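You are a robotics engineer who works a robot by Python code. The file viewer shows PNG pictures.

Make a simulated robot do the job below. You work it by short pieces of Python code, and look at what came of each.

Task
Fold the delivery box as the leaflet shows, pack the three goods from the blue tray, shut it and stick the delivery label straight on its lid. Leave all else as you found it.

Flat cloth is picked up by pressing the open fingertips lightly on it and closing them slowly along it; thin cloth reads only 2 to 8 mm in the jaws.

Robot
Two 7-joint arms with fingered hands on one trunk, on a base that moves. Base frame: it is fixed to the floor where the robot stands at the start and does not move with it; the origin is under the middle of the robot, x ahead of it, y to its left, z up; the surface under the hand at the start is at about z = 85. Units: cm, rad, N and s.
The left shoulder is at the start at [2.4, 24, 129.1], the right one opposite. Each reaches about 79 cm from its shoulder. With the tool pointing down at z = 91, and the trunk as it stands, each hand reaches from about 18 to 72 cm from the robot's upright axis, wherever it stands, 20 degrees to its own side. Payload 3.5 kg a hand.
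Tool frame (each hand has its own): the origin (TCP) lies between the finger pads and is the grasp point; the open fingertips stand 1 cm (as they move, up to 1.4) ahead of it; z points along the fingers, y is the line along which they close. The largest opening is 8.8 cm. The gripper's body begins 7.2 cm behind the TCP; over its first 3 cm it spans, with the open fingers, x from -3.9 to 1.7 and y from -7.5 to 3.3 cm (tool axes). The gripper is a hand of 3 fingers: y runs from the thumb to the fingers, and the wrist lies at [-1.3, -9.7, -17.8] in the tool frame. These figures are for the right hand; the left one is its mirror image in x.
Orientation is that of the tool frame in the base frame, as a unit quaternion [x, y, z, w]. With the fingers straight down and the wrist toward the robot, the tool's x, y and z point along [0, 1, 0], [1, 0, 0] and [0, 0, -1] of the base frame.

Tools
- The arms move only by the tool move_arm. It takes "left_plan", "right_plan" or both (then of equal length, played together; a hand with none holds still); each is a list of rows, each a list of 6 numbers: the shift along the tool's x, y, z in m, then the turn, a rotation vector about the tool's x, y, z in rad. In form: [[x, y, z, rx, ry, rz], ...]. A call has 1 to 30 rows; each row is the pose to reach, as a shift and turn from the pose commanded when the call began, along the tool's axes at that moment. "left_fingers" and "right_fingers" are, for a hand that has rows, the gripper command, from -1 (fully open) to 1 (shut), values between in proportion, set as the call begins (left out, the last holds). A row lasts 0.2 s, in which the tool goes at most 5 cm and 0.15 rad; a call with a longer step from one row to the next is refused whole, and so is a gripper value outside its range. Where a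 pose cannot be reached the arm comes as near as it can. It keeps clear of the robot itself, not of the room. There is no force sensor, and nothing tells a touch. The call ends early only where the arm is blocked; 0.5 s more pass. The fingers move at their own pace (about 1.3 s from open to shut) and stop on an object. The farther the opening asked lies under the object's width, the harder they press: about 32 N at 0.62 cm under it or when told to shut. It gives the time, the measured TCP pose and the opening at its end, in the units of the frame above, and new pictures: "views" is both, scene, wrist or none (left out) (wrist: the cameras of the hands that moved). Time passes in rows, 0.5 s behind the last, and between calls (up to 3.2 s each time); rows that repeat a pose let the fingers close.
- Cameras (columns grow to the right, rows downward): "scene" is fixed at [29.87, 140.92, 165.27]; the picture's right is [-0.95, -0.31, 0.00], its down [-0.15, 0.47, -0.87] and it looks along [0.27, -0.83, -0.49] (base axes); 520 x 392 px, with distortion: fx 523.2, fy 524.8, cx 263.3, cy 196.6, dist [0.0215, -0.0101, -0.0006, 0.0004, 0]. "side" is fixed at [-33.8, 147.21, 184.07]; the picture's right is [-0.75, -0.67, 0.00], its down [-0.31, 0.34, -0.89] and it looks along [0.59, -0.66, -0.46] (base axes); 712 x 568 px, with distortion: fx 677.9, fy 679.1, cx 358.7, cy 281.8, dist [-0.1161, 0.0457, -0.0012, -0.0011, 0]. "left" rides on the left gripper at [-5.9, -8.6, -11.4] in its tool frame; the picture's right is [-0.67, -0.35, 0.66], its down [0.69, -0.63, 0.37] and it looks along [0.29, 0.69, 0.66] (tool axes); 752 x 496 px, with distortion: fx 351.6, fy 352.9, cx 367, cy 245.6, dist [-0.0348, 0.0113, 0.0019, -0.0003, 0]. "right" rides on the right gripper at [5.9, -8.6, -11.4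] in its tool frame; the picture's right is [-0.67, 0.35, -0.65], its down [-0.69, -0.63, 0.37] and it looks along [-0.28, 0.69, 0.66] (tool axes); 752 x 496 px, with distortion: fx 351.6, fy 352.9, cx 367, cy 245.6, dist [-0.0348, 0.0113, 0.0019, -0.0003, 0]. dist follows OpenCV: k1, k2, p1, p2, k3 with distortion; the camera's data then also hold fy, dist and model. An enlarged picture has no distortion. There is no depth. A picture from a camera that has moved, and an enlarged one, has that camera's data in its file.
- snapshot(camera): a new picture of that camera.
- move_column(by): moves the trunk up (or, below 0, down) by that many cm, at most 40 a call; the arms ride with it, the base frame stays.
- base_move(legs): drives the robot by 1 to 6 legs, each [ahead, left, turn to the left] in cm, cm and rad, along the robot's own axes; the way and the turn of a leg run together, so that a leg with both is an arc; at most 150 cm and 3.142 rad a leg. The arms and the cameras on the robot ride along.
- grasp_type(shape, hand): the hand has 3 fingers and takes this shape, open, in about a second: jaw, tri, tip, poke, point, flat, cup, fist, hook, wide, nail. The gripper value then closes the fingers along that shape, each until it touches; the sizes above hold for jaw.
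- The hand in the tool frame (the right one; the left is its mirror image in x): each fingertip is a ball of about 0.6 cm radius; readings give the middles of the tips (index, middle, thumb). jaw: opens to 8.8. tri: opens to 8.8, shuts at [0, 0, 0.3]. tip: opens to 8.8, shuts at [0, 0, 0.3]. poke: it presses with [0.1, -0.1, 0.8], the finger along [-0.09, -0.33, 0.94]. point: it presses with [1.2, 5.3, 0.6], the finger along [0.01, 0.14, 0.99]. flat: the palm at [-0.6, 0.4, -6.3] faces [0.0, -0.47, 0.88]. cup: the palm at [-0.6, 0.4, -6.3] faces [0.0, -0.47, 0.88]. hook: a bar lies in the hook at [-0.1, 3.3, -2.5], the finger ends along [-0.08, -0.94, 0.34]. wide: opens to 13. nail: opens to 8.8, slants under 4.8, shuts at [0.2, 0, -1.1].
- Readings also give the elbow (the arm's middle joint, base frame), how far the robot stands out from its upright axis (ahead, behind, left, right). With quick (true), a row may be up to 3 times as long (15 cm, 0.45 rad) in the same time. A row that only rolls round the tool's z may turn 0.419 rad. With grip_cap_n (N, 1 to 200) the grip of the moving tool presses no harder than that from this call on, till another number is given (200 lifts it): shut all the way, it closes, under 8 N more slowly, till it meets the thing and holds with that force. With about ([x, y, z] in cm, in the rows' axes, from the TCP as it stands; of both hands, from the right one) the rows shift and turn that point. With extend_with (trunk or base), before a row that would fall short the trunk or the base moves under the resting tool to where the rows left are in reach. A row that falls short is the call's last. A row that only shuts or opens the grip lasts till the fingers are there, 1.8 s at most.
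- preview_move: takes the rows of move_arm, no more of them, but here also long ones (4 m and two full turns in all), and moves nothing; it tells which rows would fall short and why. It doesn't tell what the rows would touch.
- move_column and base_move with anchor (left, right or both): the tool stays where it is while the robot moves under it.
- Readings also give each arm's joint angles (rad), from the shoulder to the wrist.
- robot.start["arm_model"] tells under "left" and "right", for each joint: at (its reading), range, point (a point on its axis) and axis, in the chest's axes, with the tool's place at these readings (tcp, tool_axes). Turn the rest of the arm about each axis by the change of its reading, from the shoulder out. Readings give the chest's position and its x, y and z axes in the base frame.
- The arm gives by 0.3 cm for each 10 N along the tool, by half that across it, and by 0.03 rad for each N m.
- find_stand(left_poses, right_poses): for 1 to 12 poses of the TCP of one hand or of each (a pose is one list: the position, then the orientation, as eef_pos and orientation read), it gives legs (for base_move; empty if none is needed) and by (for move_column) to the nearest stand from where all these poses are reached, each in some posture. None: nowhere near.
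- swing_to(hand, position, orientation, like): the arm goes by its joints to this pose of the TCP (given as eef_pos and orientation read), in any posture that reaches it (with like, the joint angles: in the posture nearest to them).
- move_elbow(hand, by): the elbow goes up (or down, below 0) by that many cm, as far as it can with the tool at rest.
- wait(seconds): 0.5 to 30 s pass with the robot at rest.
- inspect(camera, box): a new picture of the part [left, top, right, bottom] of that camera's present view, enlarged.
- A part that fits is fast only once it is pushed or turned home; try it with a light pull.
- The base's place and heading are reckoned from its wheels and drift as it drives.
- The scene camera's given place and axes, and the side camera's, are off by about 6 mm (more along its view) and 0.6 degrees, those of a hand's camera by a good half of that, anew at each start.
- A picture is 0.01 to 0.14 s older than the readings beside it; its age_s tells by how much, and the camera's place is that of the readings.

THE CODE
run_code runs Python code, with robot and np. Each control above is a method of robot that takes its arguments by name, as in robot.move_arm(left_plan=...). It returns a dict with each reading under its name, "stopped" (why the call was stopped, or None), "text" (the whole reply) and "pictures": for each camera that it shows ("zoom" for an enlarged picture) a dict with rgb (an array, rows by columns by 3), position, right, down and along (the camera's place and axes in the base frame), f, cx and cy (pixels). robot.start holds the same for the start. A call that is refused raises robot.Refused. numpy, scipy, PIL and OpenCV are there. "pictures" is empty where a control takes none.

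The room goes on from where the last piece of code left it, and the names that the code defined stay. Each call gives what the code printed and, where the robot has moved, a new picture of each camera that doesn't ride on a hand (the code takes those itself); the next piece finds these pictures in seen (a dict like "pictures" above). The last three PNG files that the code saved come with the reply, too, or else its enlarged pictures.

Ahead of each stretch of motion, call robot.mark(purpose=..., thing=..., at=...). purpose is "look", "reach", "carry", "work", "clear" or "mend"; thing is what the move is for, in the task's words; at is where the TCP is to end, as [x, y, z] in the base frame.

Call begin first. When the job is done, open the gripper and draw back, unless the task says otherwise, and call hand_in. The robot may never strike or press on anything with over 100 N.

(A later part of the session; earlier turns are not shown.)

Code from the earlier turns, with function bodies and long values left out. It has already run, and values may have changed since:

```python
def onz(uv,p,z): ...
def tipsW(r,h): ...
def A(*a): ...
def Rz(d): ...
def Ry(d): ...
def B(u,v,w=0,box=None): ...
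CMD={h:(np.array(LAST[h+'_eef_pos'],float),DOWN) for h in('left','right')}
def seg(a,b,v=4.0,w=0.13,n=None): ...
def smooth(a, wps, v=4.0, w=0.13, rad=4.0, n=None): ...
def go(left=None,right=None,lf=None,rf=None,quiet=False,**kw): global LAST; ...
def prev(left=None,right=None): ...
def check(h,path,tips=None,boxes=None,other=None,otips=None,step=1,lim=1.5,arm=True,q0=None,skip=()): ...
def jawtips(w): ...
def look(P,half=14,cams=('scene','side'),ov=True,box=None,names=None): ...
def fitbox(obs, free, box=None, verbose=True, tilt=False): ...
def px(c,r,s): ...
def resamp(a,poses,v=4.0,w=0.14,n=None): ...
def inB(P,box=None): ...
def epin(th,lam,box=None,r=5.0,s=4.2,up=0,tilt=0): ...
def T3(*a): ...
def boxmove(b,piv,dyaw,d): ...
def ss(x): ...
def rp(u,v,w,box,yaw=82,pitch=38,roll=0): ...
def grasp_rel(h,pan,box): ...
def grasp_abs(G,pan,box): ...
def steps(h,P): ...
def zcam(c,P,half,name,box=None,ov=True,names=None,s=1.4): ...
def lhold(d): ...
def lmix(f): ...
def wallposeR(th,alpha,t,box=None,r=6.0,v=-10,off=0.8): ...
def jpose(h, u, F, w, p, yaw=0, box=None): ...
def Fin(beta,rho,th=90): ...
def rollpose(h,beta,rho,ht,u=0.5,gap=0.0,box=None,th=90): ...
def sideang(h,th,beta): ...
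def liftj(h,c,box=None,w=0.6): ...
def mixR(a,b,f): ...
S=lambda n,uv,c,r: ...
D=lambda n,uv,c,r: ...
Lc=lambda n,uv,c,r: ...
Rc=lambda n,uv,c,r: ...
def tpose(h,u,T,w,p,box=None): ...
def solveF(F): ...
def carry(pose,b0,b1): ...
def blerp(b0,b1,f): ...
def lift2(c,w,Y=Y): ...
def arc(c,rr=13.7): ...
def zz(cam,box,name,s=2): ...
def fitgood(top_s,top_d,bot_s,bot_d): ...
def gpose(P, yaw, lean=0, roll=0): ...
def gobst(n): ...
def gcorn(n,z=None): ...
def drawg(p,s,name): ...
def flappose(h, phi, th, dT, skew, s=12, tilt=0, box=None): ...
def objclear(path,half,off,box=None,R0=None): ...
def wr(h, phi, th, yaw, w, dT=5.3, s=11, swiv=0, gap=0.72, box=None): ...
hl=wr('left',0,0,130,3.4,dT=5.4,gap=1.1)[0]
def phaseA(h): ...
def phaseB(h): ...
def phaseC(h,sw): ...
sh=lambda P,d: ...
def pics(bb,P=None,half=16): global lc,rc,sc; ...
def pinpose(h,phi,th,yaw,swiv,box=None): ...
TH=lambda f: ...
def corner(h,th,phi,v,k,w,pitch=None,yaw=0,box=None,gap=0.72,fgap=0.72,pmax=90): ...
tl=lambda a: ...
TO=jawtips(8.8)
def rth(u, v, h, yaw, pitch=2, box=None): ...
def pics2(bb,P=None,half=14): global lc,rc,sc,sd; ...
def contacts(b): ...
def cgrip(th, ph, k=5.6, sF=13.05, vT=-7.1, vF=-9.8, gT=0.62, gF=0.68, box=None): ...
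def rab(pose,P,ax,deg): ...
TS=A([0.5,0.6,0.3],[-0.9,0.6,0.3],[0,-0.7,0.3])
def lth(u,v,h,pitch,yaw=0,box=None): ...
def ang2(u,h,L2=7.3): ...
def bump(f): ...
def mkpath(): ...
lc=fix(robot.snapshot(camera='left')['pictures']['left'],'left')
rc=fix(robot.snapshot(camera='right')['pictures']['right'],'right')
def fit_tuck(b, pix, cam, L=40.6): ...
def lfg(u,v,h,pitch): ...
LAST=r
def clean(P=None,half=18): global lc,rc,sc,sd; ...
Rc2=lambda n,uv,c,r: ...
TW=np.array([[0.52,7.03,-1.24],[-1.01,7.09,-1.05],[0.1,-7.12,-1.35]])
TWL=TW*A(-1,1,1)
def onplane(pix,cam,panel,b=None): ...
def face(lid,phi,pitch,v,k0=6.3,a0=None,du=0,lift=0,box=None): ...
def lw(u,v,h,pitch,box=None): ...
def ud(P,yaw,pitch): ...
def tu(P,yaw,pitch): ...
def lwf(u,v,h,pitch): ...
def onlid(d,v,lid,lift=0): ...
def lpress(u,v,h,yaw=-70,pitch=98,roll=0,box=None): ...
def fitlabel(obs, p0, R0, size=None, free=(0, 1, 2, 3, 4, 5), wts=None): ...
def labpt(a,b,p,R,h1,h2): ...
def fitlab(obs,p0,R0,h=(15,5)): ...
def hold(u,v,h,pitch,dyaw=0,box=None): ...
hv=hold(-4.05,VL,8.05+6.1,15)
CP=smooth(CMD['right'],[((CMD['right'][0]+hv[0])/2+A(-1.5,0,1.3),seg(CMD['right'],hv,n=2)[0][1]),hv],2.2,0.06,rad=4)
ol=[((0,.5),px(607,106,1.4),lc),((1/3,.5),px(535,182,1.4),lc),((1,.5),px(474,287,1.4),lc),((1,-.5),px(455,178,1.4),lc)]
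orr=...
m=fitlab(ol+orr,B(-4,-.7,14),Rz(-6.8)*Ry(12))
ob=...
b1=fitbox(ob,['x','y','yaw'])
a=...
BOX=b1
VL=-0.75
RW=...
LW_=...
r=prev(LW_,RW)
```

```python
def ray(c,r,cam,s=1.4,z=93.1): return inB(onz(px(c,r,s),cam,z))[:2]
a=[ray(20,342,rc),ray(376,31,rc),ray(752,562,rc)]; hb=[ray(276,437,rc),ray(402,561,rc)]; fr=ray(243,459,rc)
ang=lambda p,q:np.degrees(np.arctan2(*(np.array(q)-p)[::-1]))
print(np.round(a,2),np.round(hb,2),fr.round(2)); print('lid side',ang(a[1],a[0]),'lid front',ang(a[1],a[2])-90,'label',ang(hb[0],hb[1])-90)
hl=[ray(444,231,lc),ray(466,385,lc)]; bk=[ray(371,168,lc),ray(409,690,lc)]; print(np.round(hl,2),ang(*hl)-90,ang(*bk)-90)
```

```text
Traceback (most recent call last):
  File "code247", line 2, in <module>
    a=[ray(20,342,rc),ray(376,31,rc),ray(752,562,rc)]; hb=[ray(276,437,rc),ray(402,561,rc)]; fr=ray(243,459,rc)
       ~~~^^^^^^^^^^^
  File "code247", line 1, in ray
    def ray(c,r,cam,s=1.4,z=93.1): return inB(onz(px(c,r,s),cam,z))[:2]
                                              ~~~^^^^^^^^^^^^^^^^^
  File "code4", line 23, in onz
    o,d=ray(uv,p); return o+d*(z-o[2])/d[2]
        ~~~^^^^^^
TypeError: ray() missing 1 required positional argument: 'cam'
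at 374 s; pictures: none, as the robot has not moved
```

```python
import linecache,ast
src=''.join(linecache.getlines('code4'))
for n in ast.parse(src).body:
    if isinstance(n,ast.FunctionDef) and n.name=='ray': s=ast.get_source_segment(src,n); print(s); exec(s,globals())
def onl(c,r,cam,s=1.4,z=93.1): return inB(onz(px(c,r,s),cam,z))[:2]
a=[onl(20,342,rc),onl(376,31,rc),onl(752,562,rc)]; hb=[onl(276,437,rc),onl(402,561,rc)]; fr=onl(243,459,rc)
hdg=lambda p,q:round(np.degrees(np.arctan2(*(np.array(q)-p)[::-1])),1)
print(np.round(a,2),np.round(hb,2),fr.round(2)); print('lid side',hdg(a[1],a[0]),'lid front',hdg(a[1],a[2])-90,'label',hdg(hb[0],hb[1])-90)
hl=[onl(444,231,lc),onl(466,385,lc)]; bk=[onl(371,168,lc),onl(409,690,lc)]; print(np.round(hl,2),hdg(*hl)-90,hdg(*bk)-90)
```

```text
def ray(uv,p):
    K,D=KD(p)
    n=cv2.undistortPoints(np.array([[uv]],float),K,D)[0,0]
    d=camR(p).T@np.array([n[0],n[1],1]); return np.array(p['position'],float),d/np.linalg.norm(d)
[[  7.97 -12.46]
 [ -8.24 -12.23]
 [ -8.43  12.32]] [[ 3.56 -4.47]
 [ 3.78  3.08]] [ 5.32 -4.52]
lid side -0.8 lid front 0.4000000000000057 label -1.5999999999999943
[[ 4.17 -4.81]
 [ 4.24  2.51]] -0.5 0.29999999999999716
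at 374 s; pictures: none, as the robot has not moved
```

```python
c=CMD['right']; zt=c[1].apply([0,0,1])
r0=(c[0]+A(0,0,.35),c[1])
out=[(r0[0]-zt*d,c[1]) for d in(.6,1.4,2.4,3.6)]
rest=ud(A(46,-24,104),5,35)
RR=out+smooth(out[-1],[(out[-1][0]+A(-1,-3,3),c[1]),rest],2.8,0.08,rad=2.5)
check('right',[r0]+RR,jawtips(1.6),BOX,[CMD['left']],TW,lim=1.5,skip=('label',))
print(steps('right',[r0]+RR)); r=prev(None,[r0]+RR)
```

```text
0 [50.5 -4.8 96.4] front:1.1(middle1) lid:0.5(middle2) tuck:0.7(middle2)
1 [50.  -4.8 96.7] front:1.3(middle2) lid:0.7(middle2) tuck:0.9(middle2)
2 [49.3 -4.8 97.1] lid:1.1(middle2) tuck:1.1(middle2)
3 [48.4 -4.8 97.6] 
4 [47.3 -4.8 98.1] 
5 [ 46.7  -6.7 100. ] 
6 [ 46.4  -8.6 101.1] 
7 [ 46.3 -10.9 101.7] 
8 [ 46.2 -13.7 102.2] 
9 [ 46.2 -16.4 102.7] 
10 [ 46.1 -18.8 103.1] 
11 [ 46.1 -21.2 103.5] 
12 [ 46. -24. 104.] 
q [ 2.05  1.14 -2.44  2.26  1.27 -0.66 -1.62]
(np.float64(2.7994119863088662), np.float64(0.025142057169742684))
every row is in reach
right fingertips at the last pose, as now bent (base frame): [[46.2, -24.3, 103.7], [46.1, -23.1, 103.6], [46.6, -24.0, 104.4]]
at 374 s; pictures: scene, side
```

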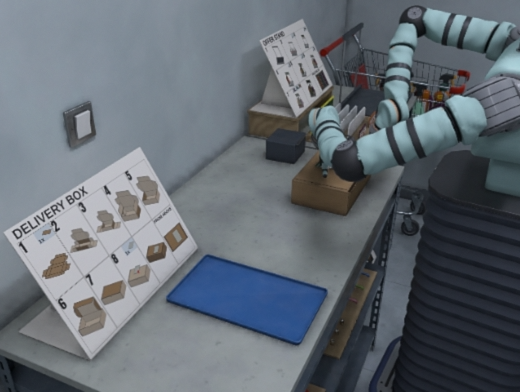

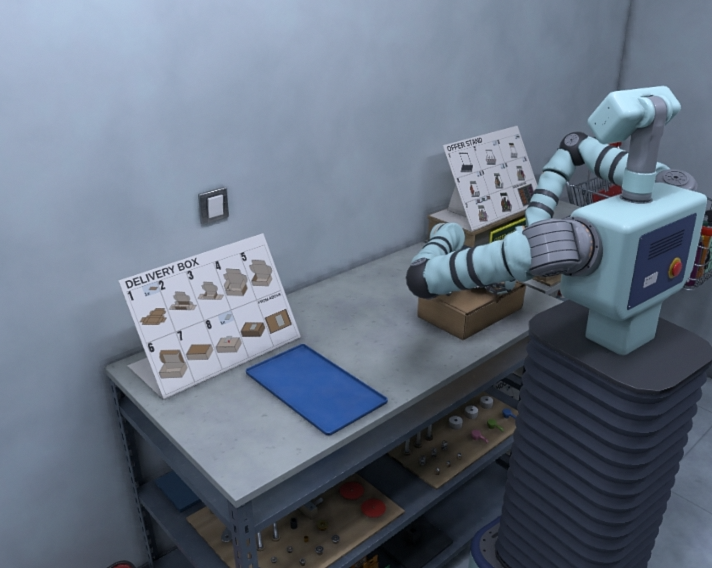

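```python
robot.mark(purpose='clear',thing='delivery label',at=list(out[-1][0]))
go(None,[r0],rf=1-2*1.7/8.8,quiet=True); print(LAST['right_width'],LAST['right_fingertips'])
if LAST['right_width']>1.0:
    go(None,out)
clean(B(0,-1,10),14)
```

```text
0.0 [[0.06, 0.3, 0.27], [-0.93, 0.39, 0.35], [-0.14, -0.91, 0.22]]
at 375 s; pictures: scene, side, z1.png, z2.png, z3.png
```

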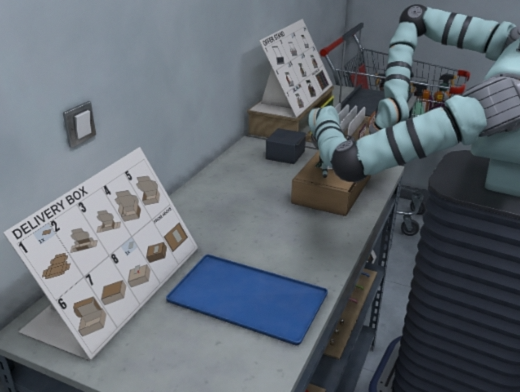

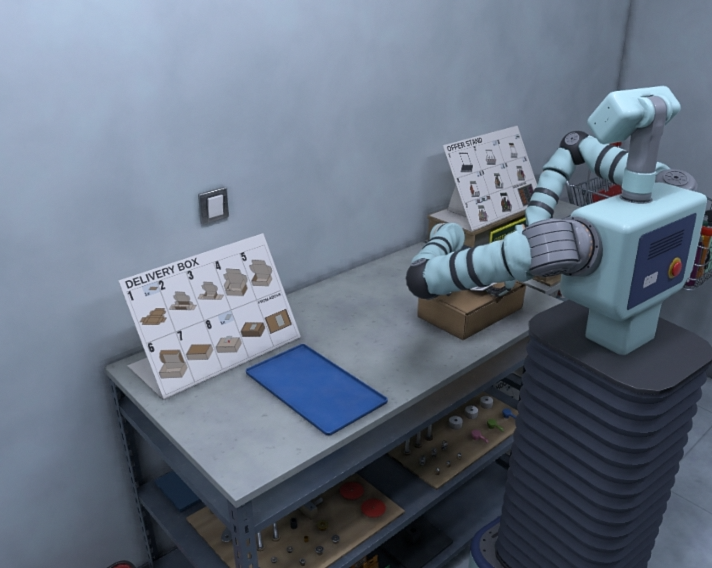

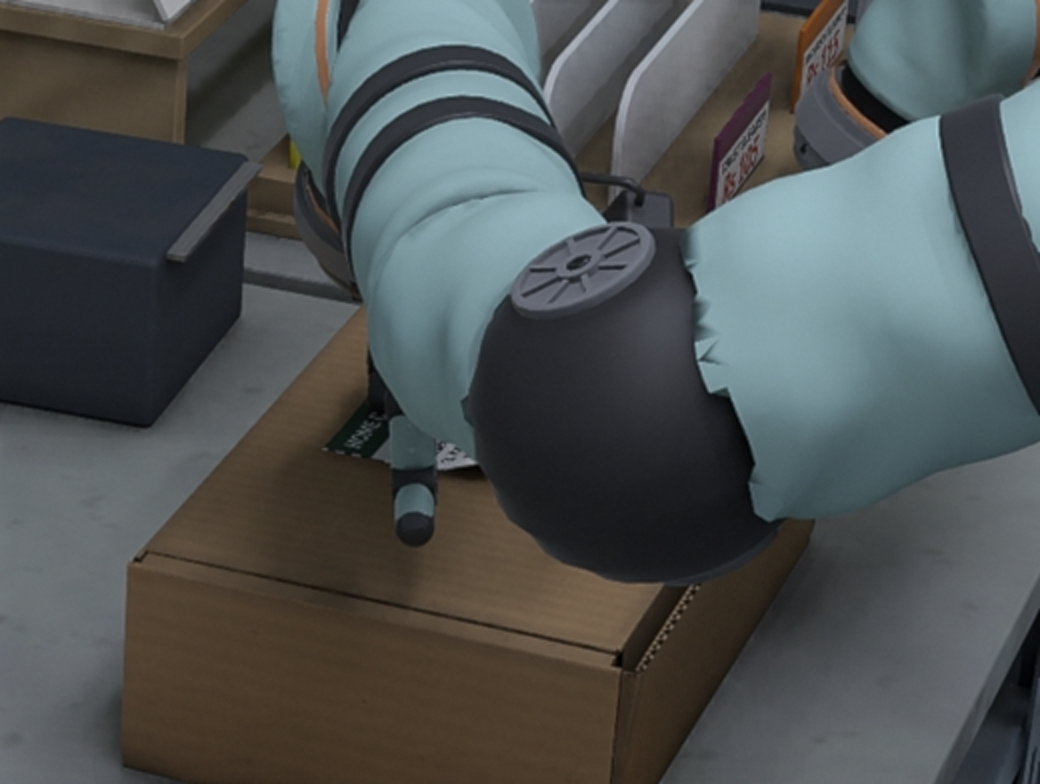

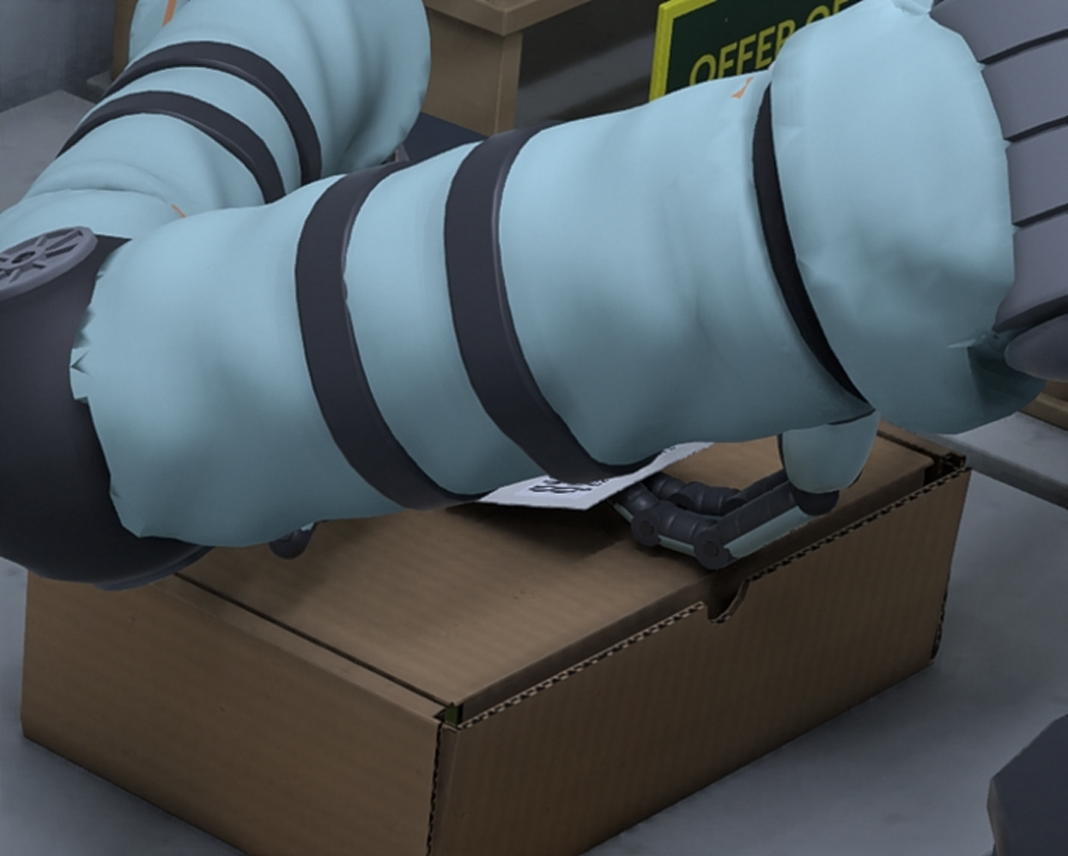

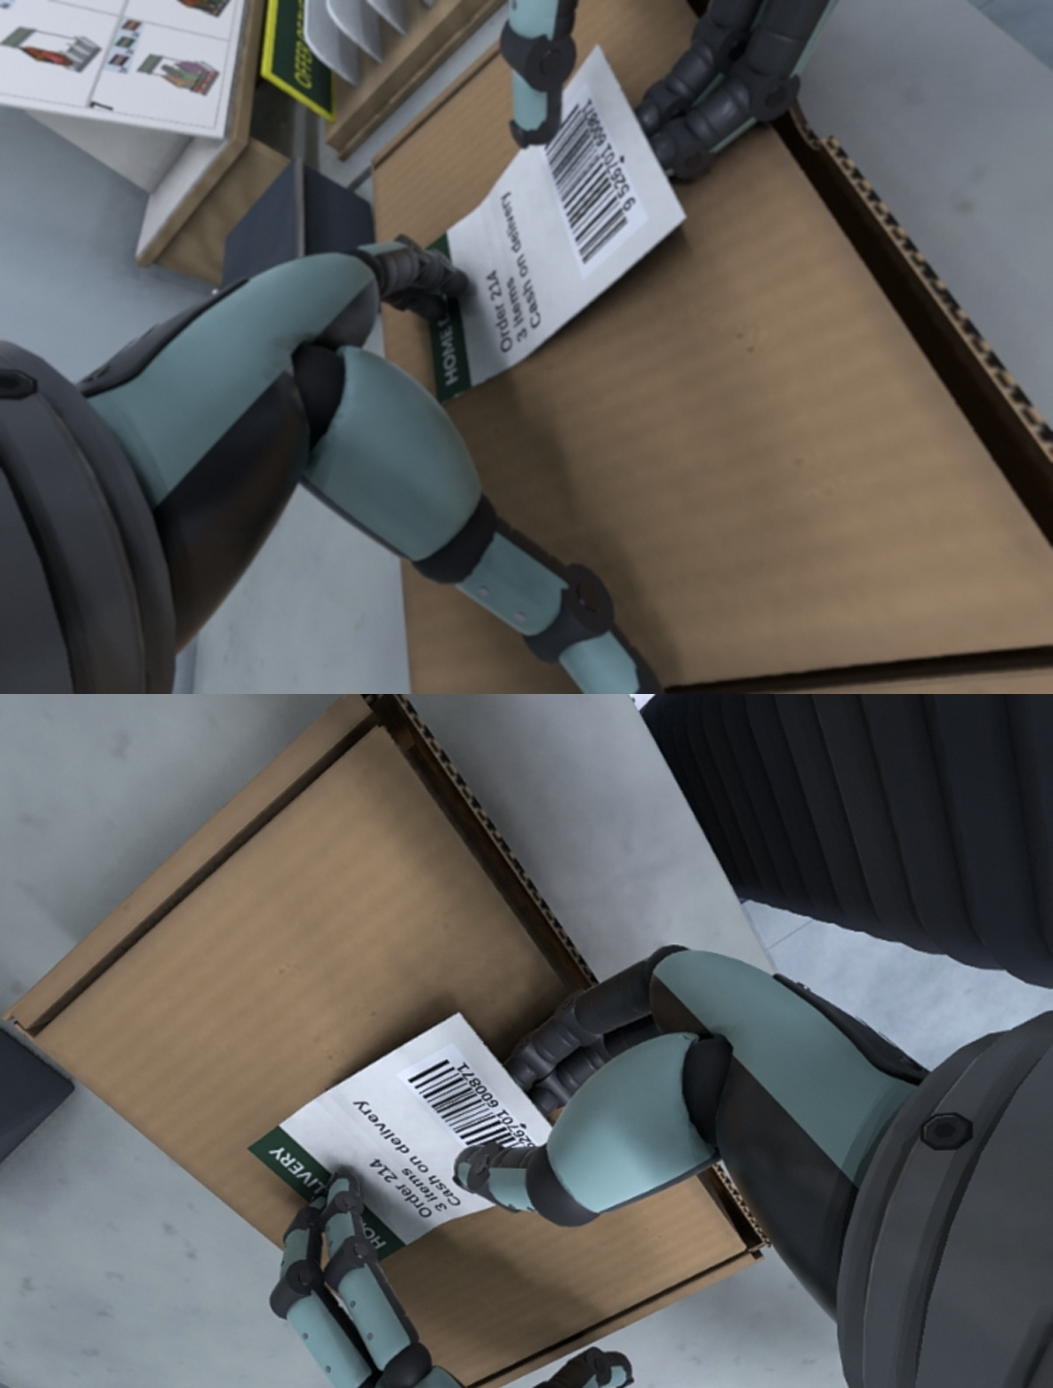

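```python
robot.mark(purpose='clear',thing='delivery label',at=list(out[-1][0]))
go(None,out)
clean(B(0,-1,10),14)
```

```text
left [56.96  1.13 93.67] err [-0.09 -0.14  0.32] rot [-0.37 -0.11 -0.63] w 12.98 elb [44.28, 34.43, 114.68] q [ 0.96  0.57 -1.04  1.51  1.49 -1.23  0.19] 
   tips [[-0.48, 6.97, -1.24], [0.94, 7.26, -1.1], [-0.13, -7.11, -1.28]]
right [47.34 -4.97 97.99] err [ 0.01 -0.16 -0.15] rot [-0.5   0.14 -0.22] w 1.84 elb [37.73, -24.19, 135.72] q [ 1.81  0.49 -2.07  2.12  1.14 -1.11 -0.71] 
   tips [[0.5, 1.51, 0.29], [-0.85, 1.42, 0.26], [-0.01, -1.53, 0.15]]
t 376.9 stopped None chest [7.9, 7.42, 127.86] base [9.58, 7.03, -0.204]
at 377 s; pictures: scene, side, z1.png, z2.png, z3.png
```

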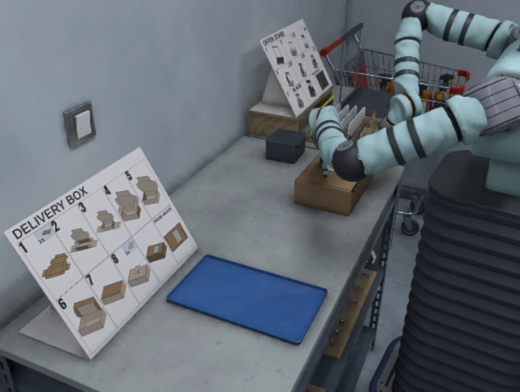

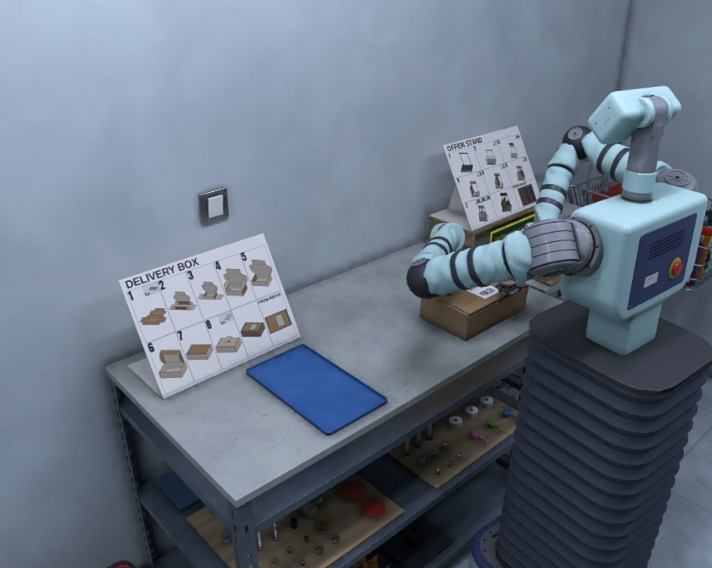

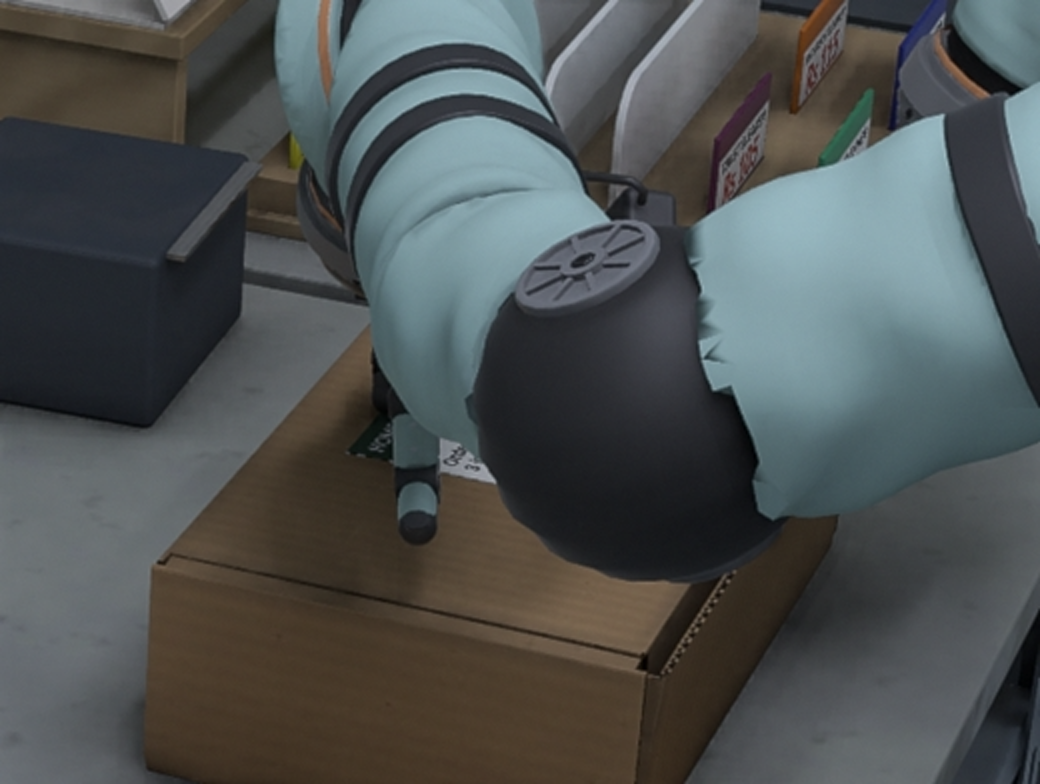

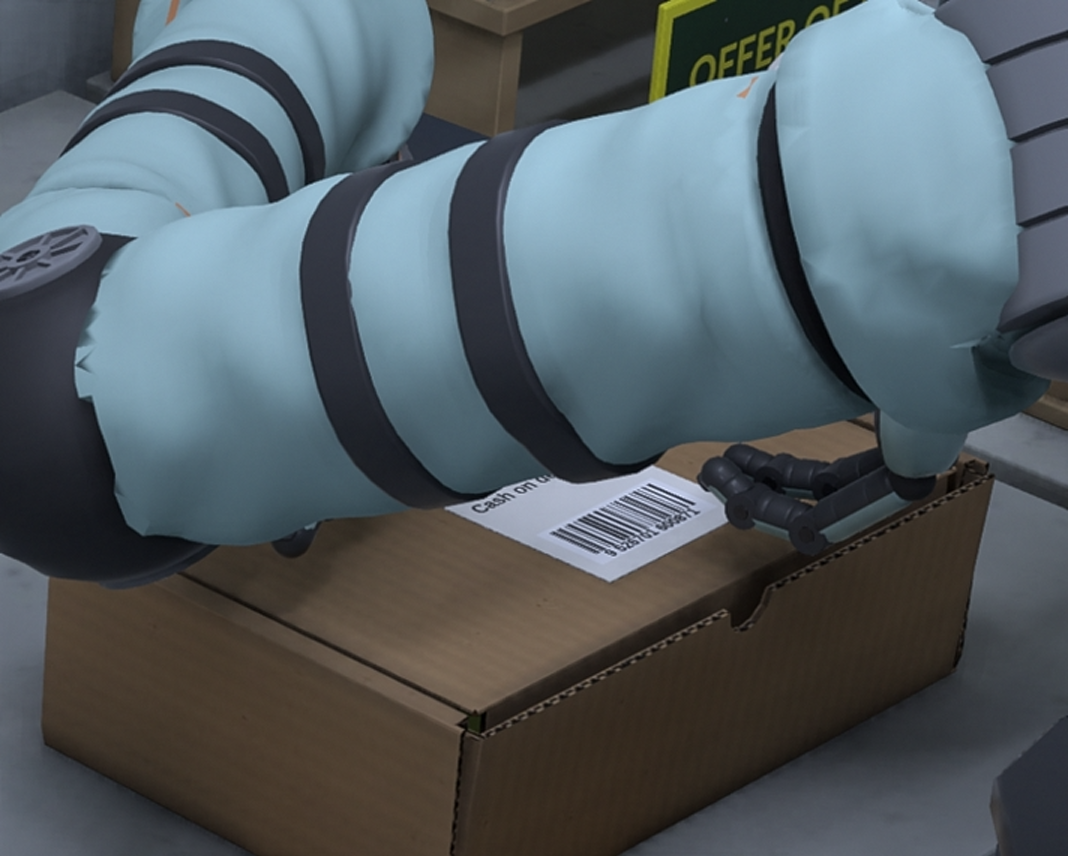

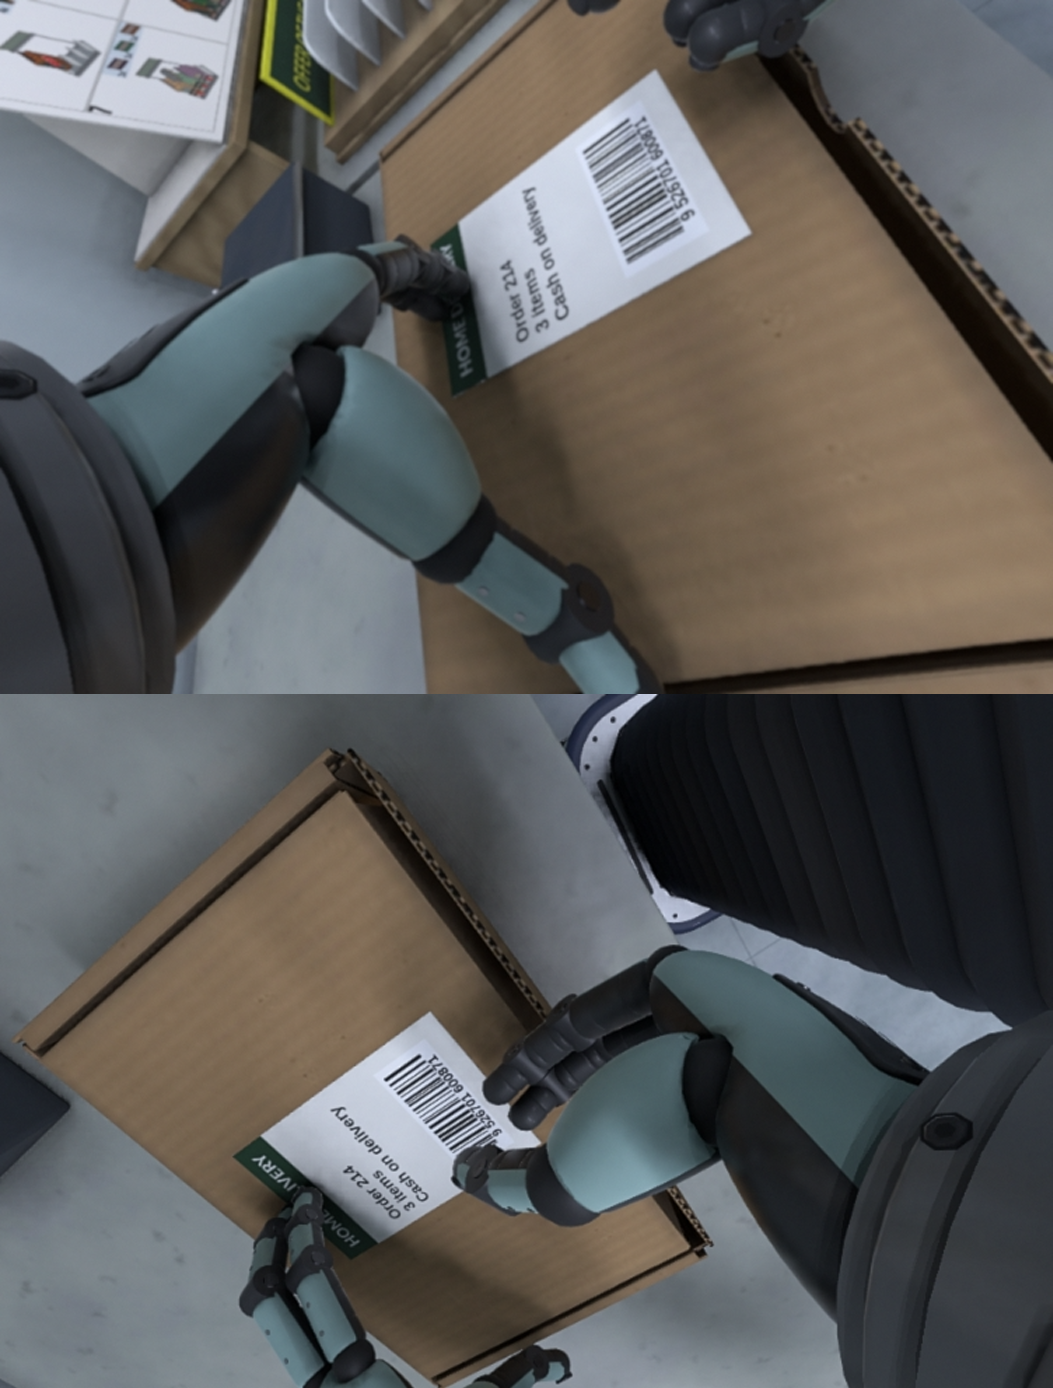

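```python
ob=[D('floor',(8.55,13.5),42,738),D('floor',(-8.55,-13.5),956,672),D('outL',(-8.65,21.45),461,729),S('outL',(8.65,21.45),151,569),S('outL',(-8.65,21.45),645,674),S('floor',(8.55,13.5),145,765),
Rc2('lid',(16.5,-12.45),40,1056),Rc2('lid',(33.2,-12.45),342,791),Rc2('lid',(33.2,12.45),691,1246),Rc2('lid',(16.5,12.45),438,1374),Lc('lid',(16.5,-12.45),384,166)]
b1=fitbox(ob,['x','y','yaw']); BOX=b1
o=look(B(-8.5,13,4.5),6,cams=('scene','side'),ov=False); sc1,sd1=o['scene'],o['side']
zr=zcam('right',B(-8.5,-12,7),5,'z3.png',BOX,ov=False)
print([onl(c,r,lc).round(2) for c,r in((751,235),(656,70),(453,395))],[onl(c,r-694,rc).round(2) for c,r in((430,1012),(234,1156),(355,1259))])
```

```text
p [53.87 -3.89 85.05] ypr [-7.28  0.    0.  ] {'front': np.float64(87.1), 'back': 87.5, 'beL': 92, 'lid': 92.0, 'beR': np.float64(93.8), 'tuck': 88, 'feL': np.float64(90.6), 'feR': np.float64(94.8), 'outL': 90, 'topL': 90.0, 'inL': 90.0, 'outR': 90, 'topR': 90.0, 'inR': 90.0, 'flL': np.float64(91.4), 'flR': 89} 
res [ 0.2   0.3   0.16  0.26  0.03  0.31  0.32  0.01  0.23  0.2   0.34  0.24 -0.12  0.13  0.02  0.07 -0.2   0.43 -0.79  0.45 -0.22  0.17]
[array([-5.39,  2.15]), array([-5.25, -5.38]), array([5.72, 2.31])] [array([-5.39, -4.8 ]), array([ 5.8 , -4.56]), array([5.58, 3.05])]
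at 377 s; pictures: z1.png, z2.png, z3.png
```

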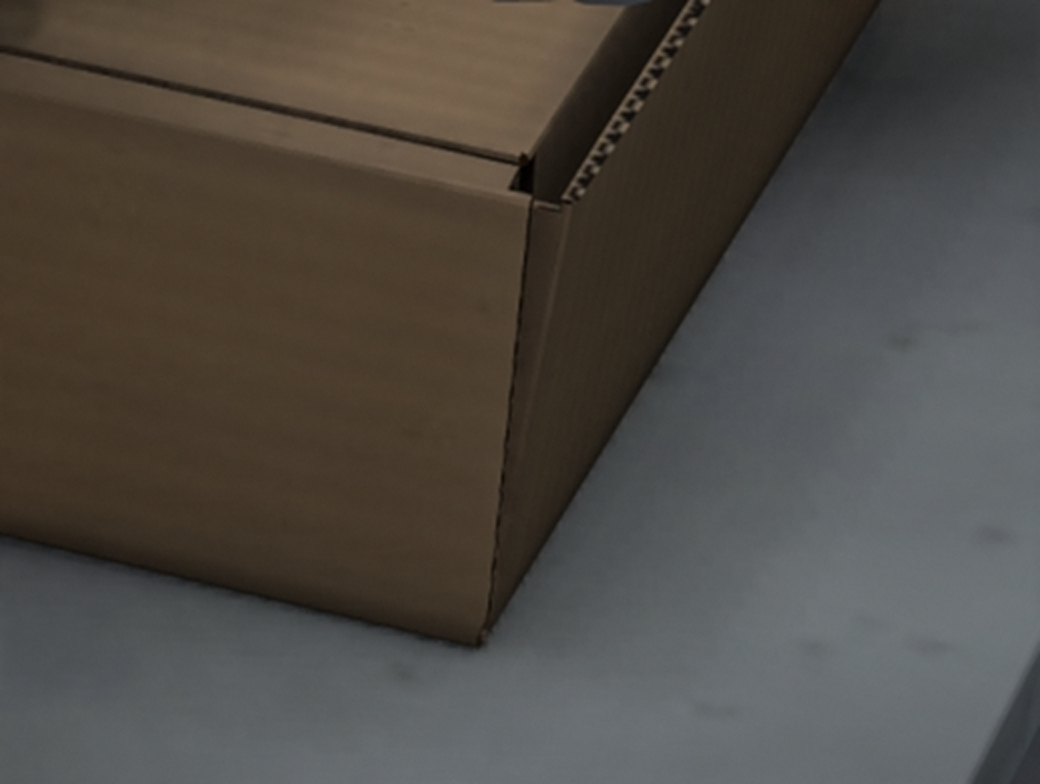

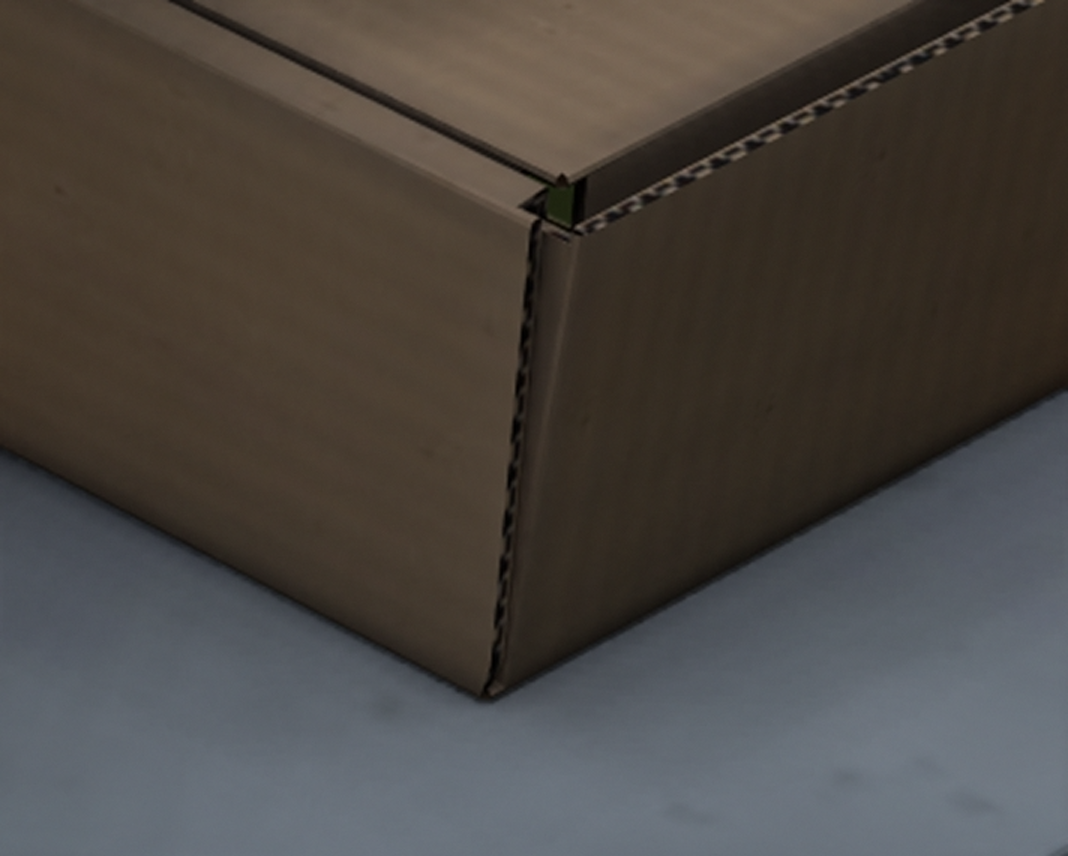

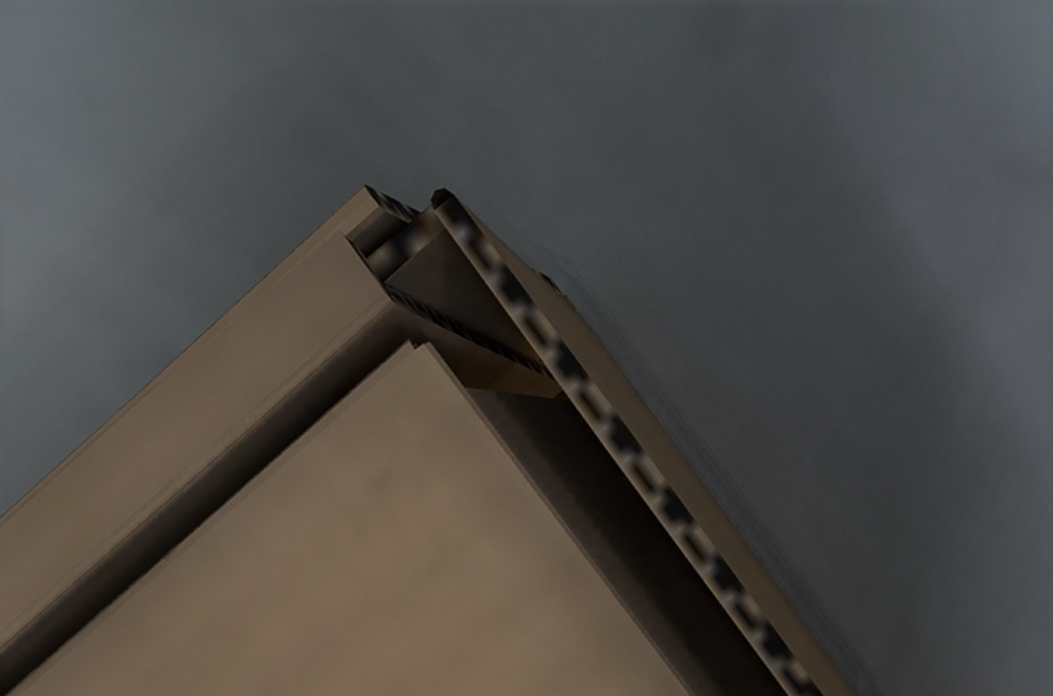

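```python
pts_=[(3.9,-3.3),(3.9,0.5),(0.2,0.5),(0.2,-3.3),(-3.5,-3.3),(-3.5,0.5)]
cur=inB(CMD['left'][0]+CMD['left'][1].apply(TWL[:2].mean(0))); print(cur)
LPp=[]; u0_,v0_=cur[:2]
for u,v in pts_:
    LPp+=[lpress(u0_,v0_,9.7),lpress((u+u0_)/2,(v+v0_)/2,10.1),lpress(u,v,9.6),lpress(u,v,8.45),lpress(u,v,8.45)]; u0_,v0_=u,v
RR2=smooth(CMD['right'],[(CMD['right'][0]+A(-1,-2.5,4),CMD['right'][1]),rest],2.4,0.06,rad=2.5)
print(len(LPp),steps('left',LPp),len(RR2),steps('right',RR2))
check('left',LPp,TW,BOX,RR2,TO,lim=0.3,skip=('label','lid'),step=3)
check('right',RR2,TO,BOX,lim=2,skip=('label',))
r=prev(LPp,RR2)
```

```text
[ 5.23 -1.1   8.45]
30 (np.float64(1.9646882704388506), np.float64(0.007870683939136364)) 10 (np.float64(2.3998914197104106), np.float64(0.021101369410319665))
0 [57.1  1.3 94.6] 
3 [55.5 -0.7 93.3] 
6 [55.8  1.2 95. ] 
9 [56.   3.  93.3] 
12 [52.3  3.5 94.5] 
15 [52.3  3.5 94.6] 
18 [51.8 -0.3 93.3] 
21 [50. -0. 95.] 
24 [48.2  0.2 93.3] 
27 [48.7  4.  94.5] 
29 [48.7  4.  93.3] 
q [ 0.84  0.7  -1.09  1.89  1.34 -1.28  0.47]
0 [46.9 -5.8 99.8] front:1.6(middle3) lid:1.6(index3) tuck:1.6(index3)
1 [ 46.5  -7.2 101.4] 
2 [ 46.3  -8.9 102.2] 
3 [ 46.3 -10.9 102.5] 
4 [ 46.2 -13.  102.8] 
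5 [ 46.2 -15.4 103. ] 
6 [ 46.1 -17.4 103.3] 
7 [ 46.1 -19.5 103.5] 
8 [ 46.  -21.9 103.8] 
9 [ 46. -24. 104.] 
q [ 2.04  1.15 -2.42  2.26  1.28 -0.67 -1.63]
every row is in reach
left fingertips at the last pose, as now bent (base frame): [[49.7, -3.1, 93.5], [51.1, -2.9, 93.4], [47.1, 10.6, 95.6]]
right fingertips at the last pose, as now bent (base frame): [[45.5, -24.7, 102.6], [45.4, -23.3, 102.7], [47.1, -24.0, 105.1]]
at 377 s; pictures: scene, side
```

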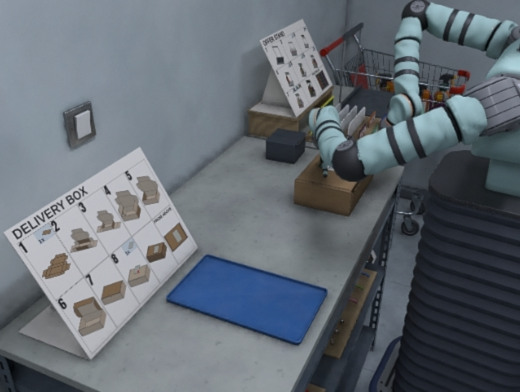

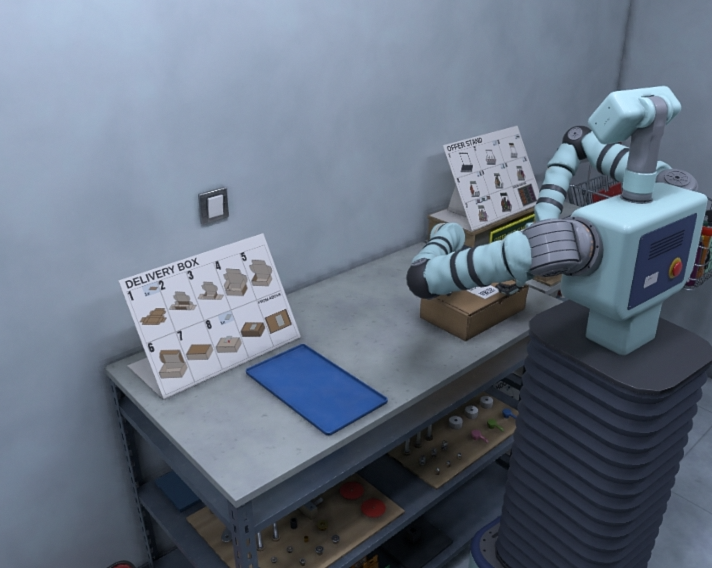

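```python
robot.mark(purpose='work',thing='delivery label: press it on',at=list(LPp[-1][0]))
go(LPp,RR2,rf=-1)
clean(B(0,-1,9),14)
print(inB(tipsW(LAST,'left')).round(2))
```

```text
left [48.57  3.83 93.41] err [-0.08 -0.14  0.06] rot [-0.16  0.03 -0.18] w 12.98 elb [42.49, 39.58, 114.03] q [ 0.86  0.71 -1.11  1.9   1.33 -1.26  0.47] 
   tips [[-0.48, 6.97, -1.24], [0.89, 7.13, -1.23], [-0.13, -7.11, -1.28]]
right [ 46.07 -24.22 103.91] err [ 0.07 -0.22 -0.09] rot [-0.15  0.12 -0.33] w 8.0 elb [23.42, -41.29, 140.57] q [ 1.87  1.26 -2.2   2.27  1.36 -0.85 -1.69] 
   tips [[0.45, 4.84, 0.31], [-0.95, 4.86, 0.21], [0.05, -4.99, 0.16]]
t 383.1 stopped None chest [7.63, 7.31, 128.12] base [9.58, 7.03, -0.204]
[[-4.29  0.16  8.64]
 [-2.95  0.48  8.6 ]
 [-8.69 13.4  10.6 ]]
at 386 s; pictures: scene, side, z1.png, z2.png, z3.png
```

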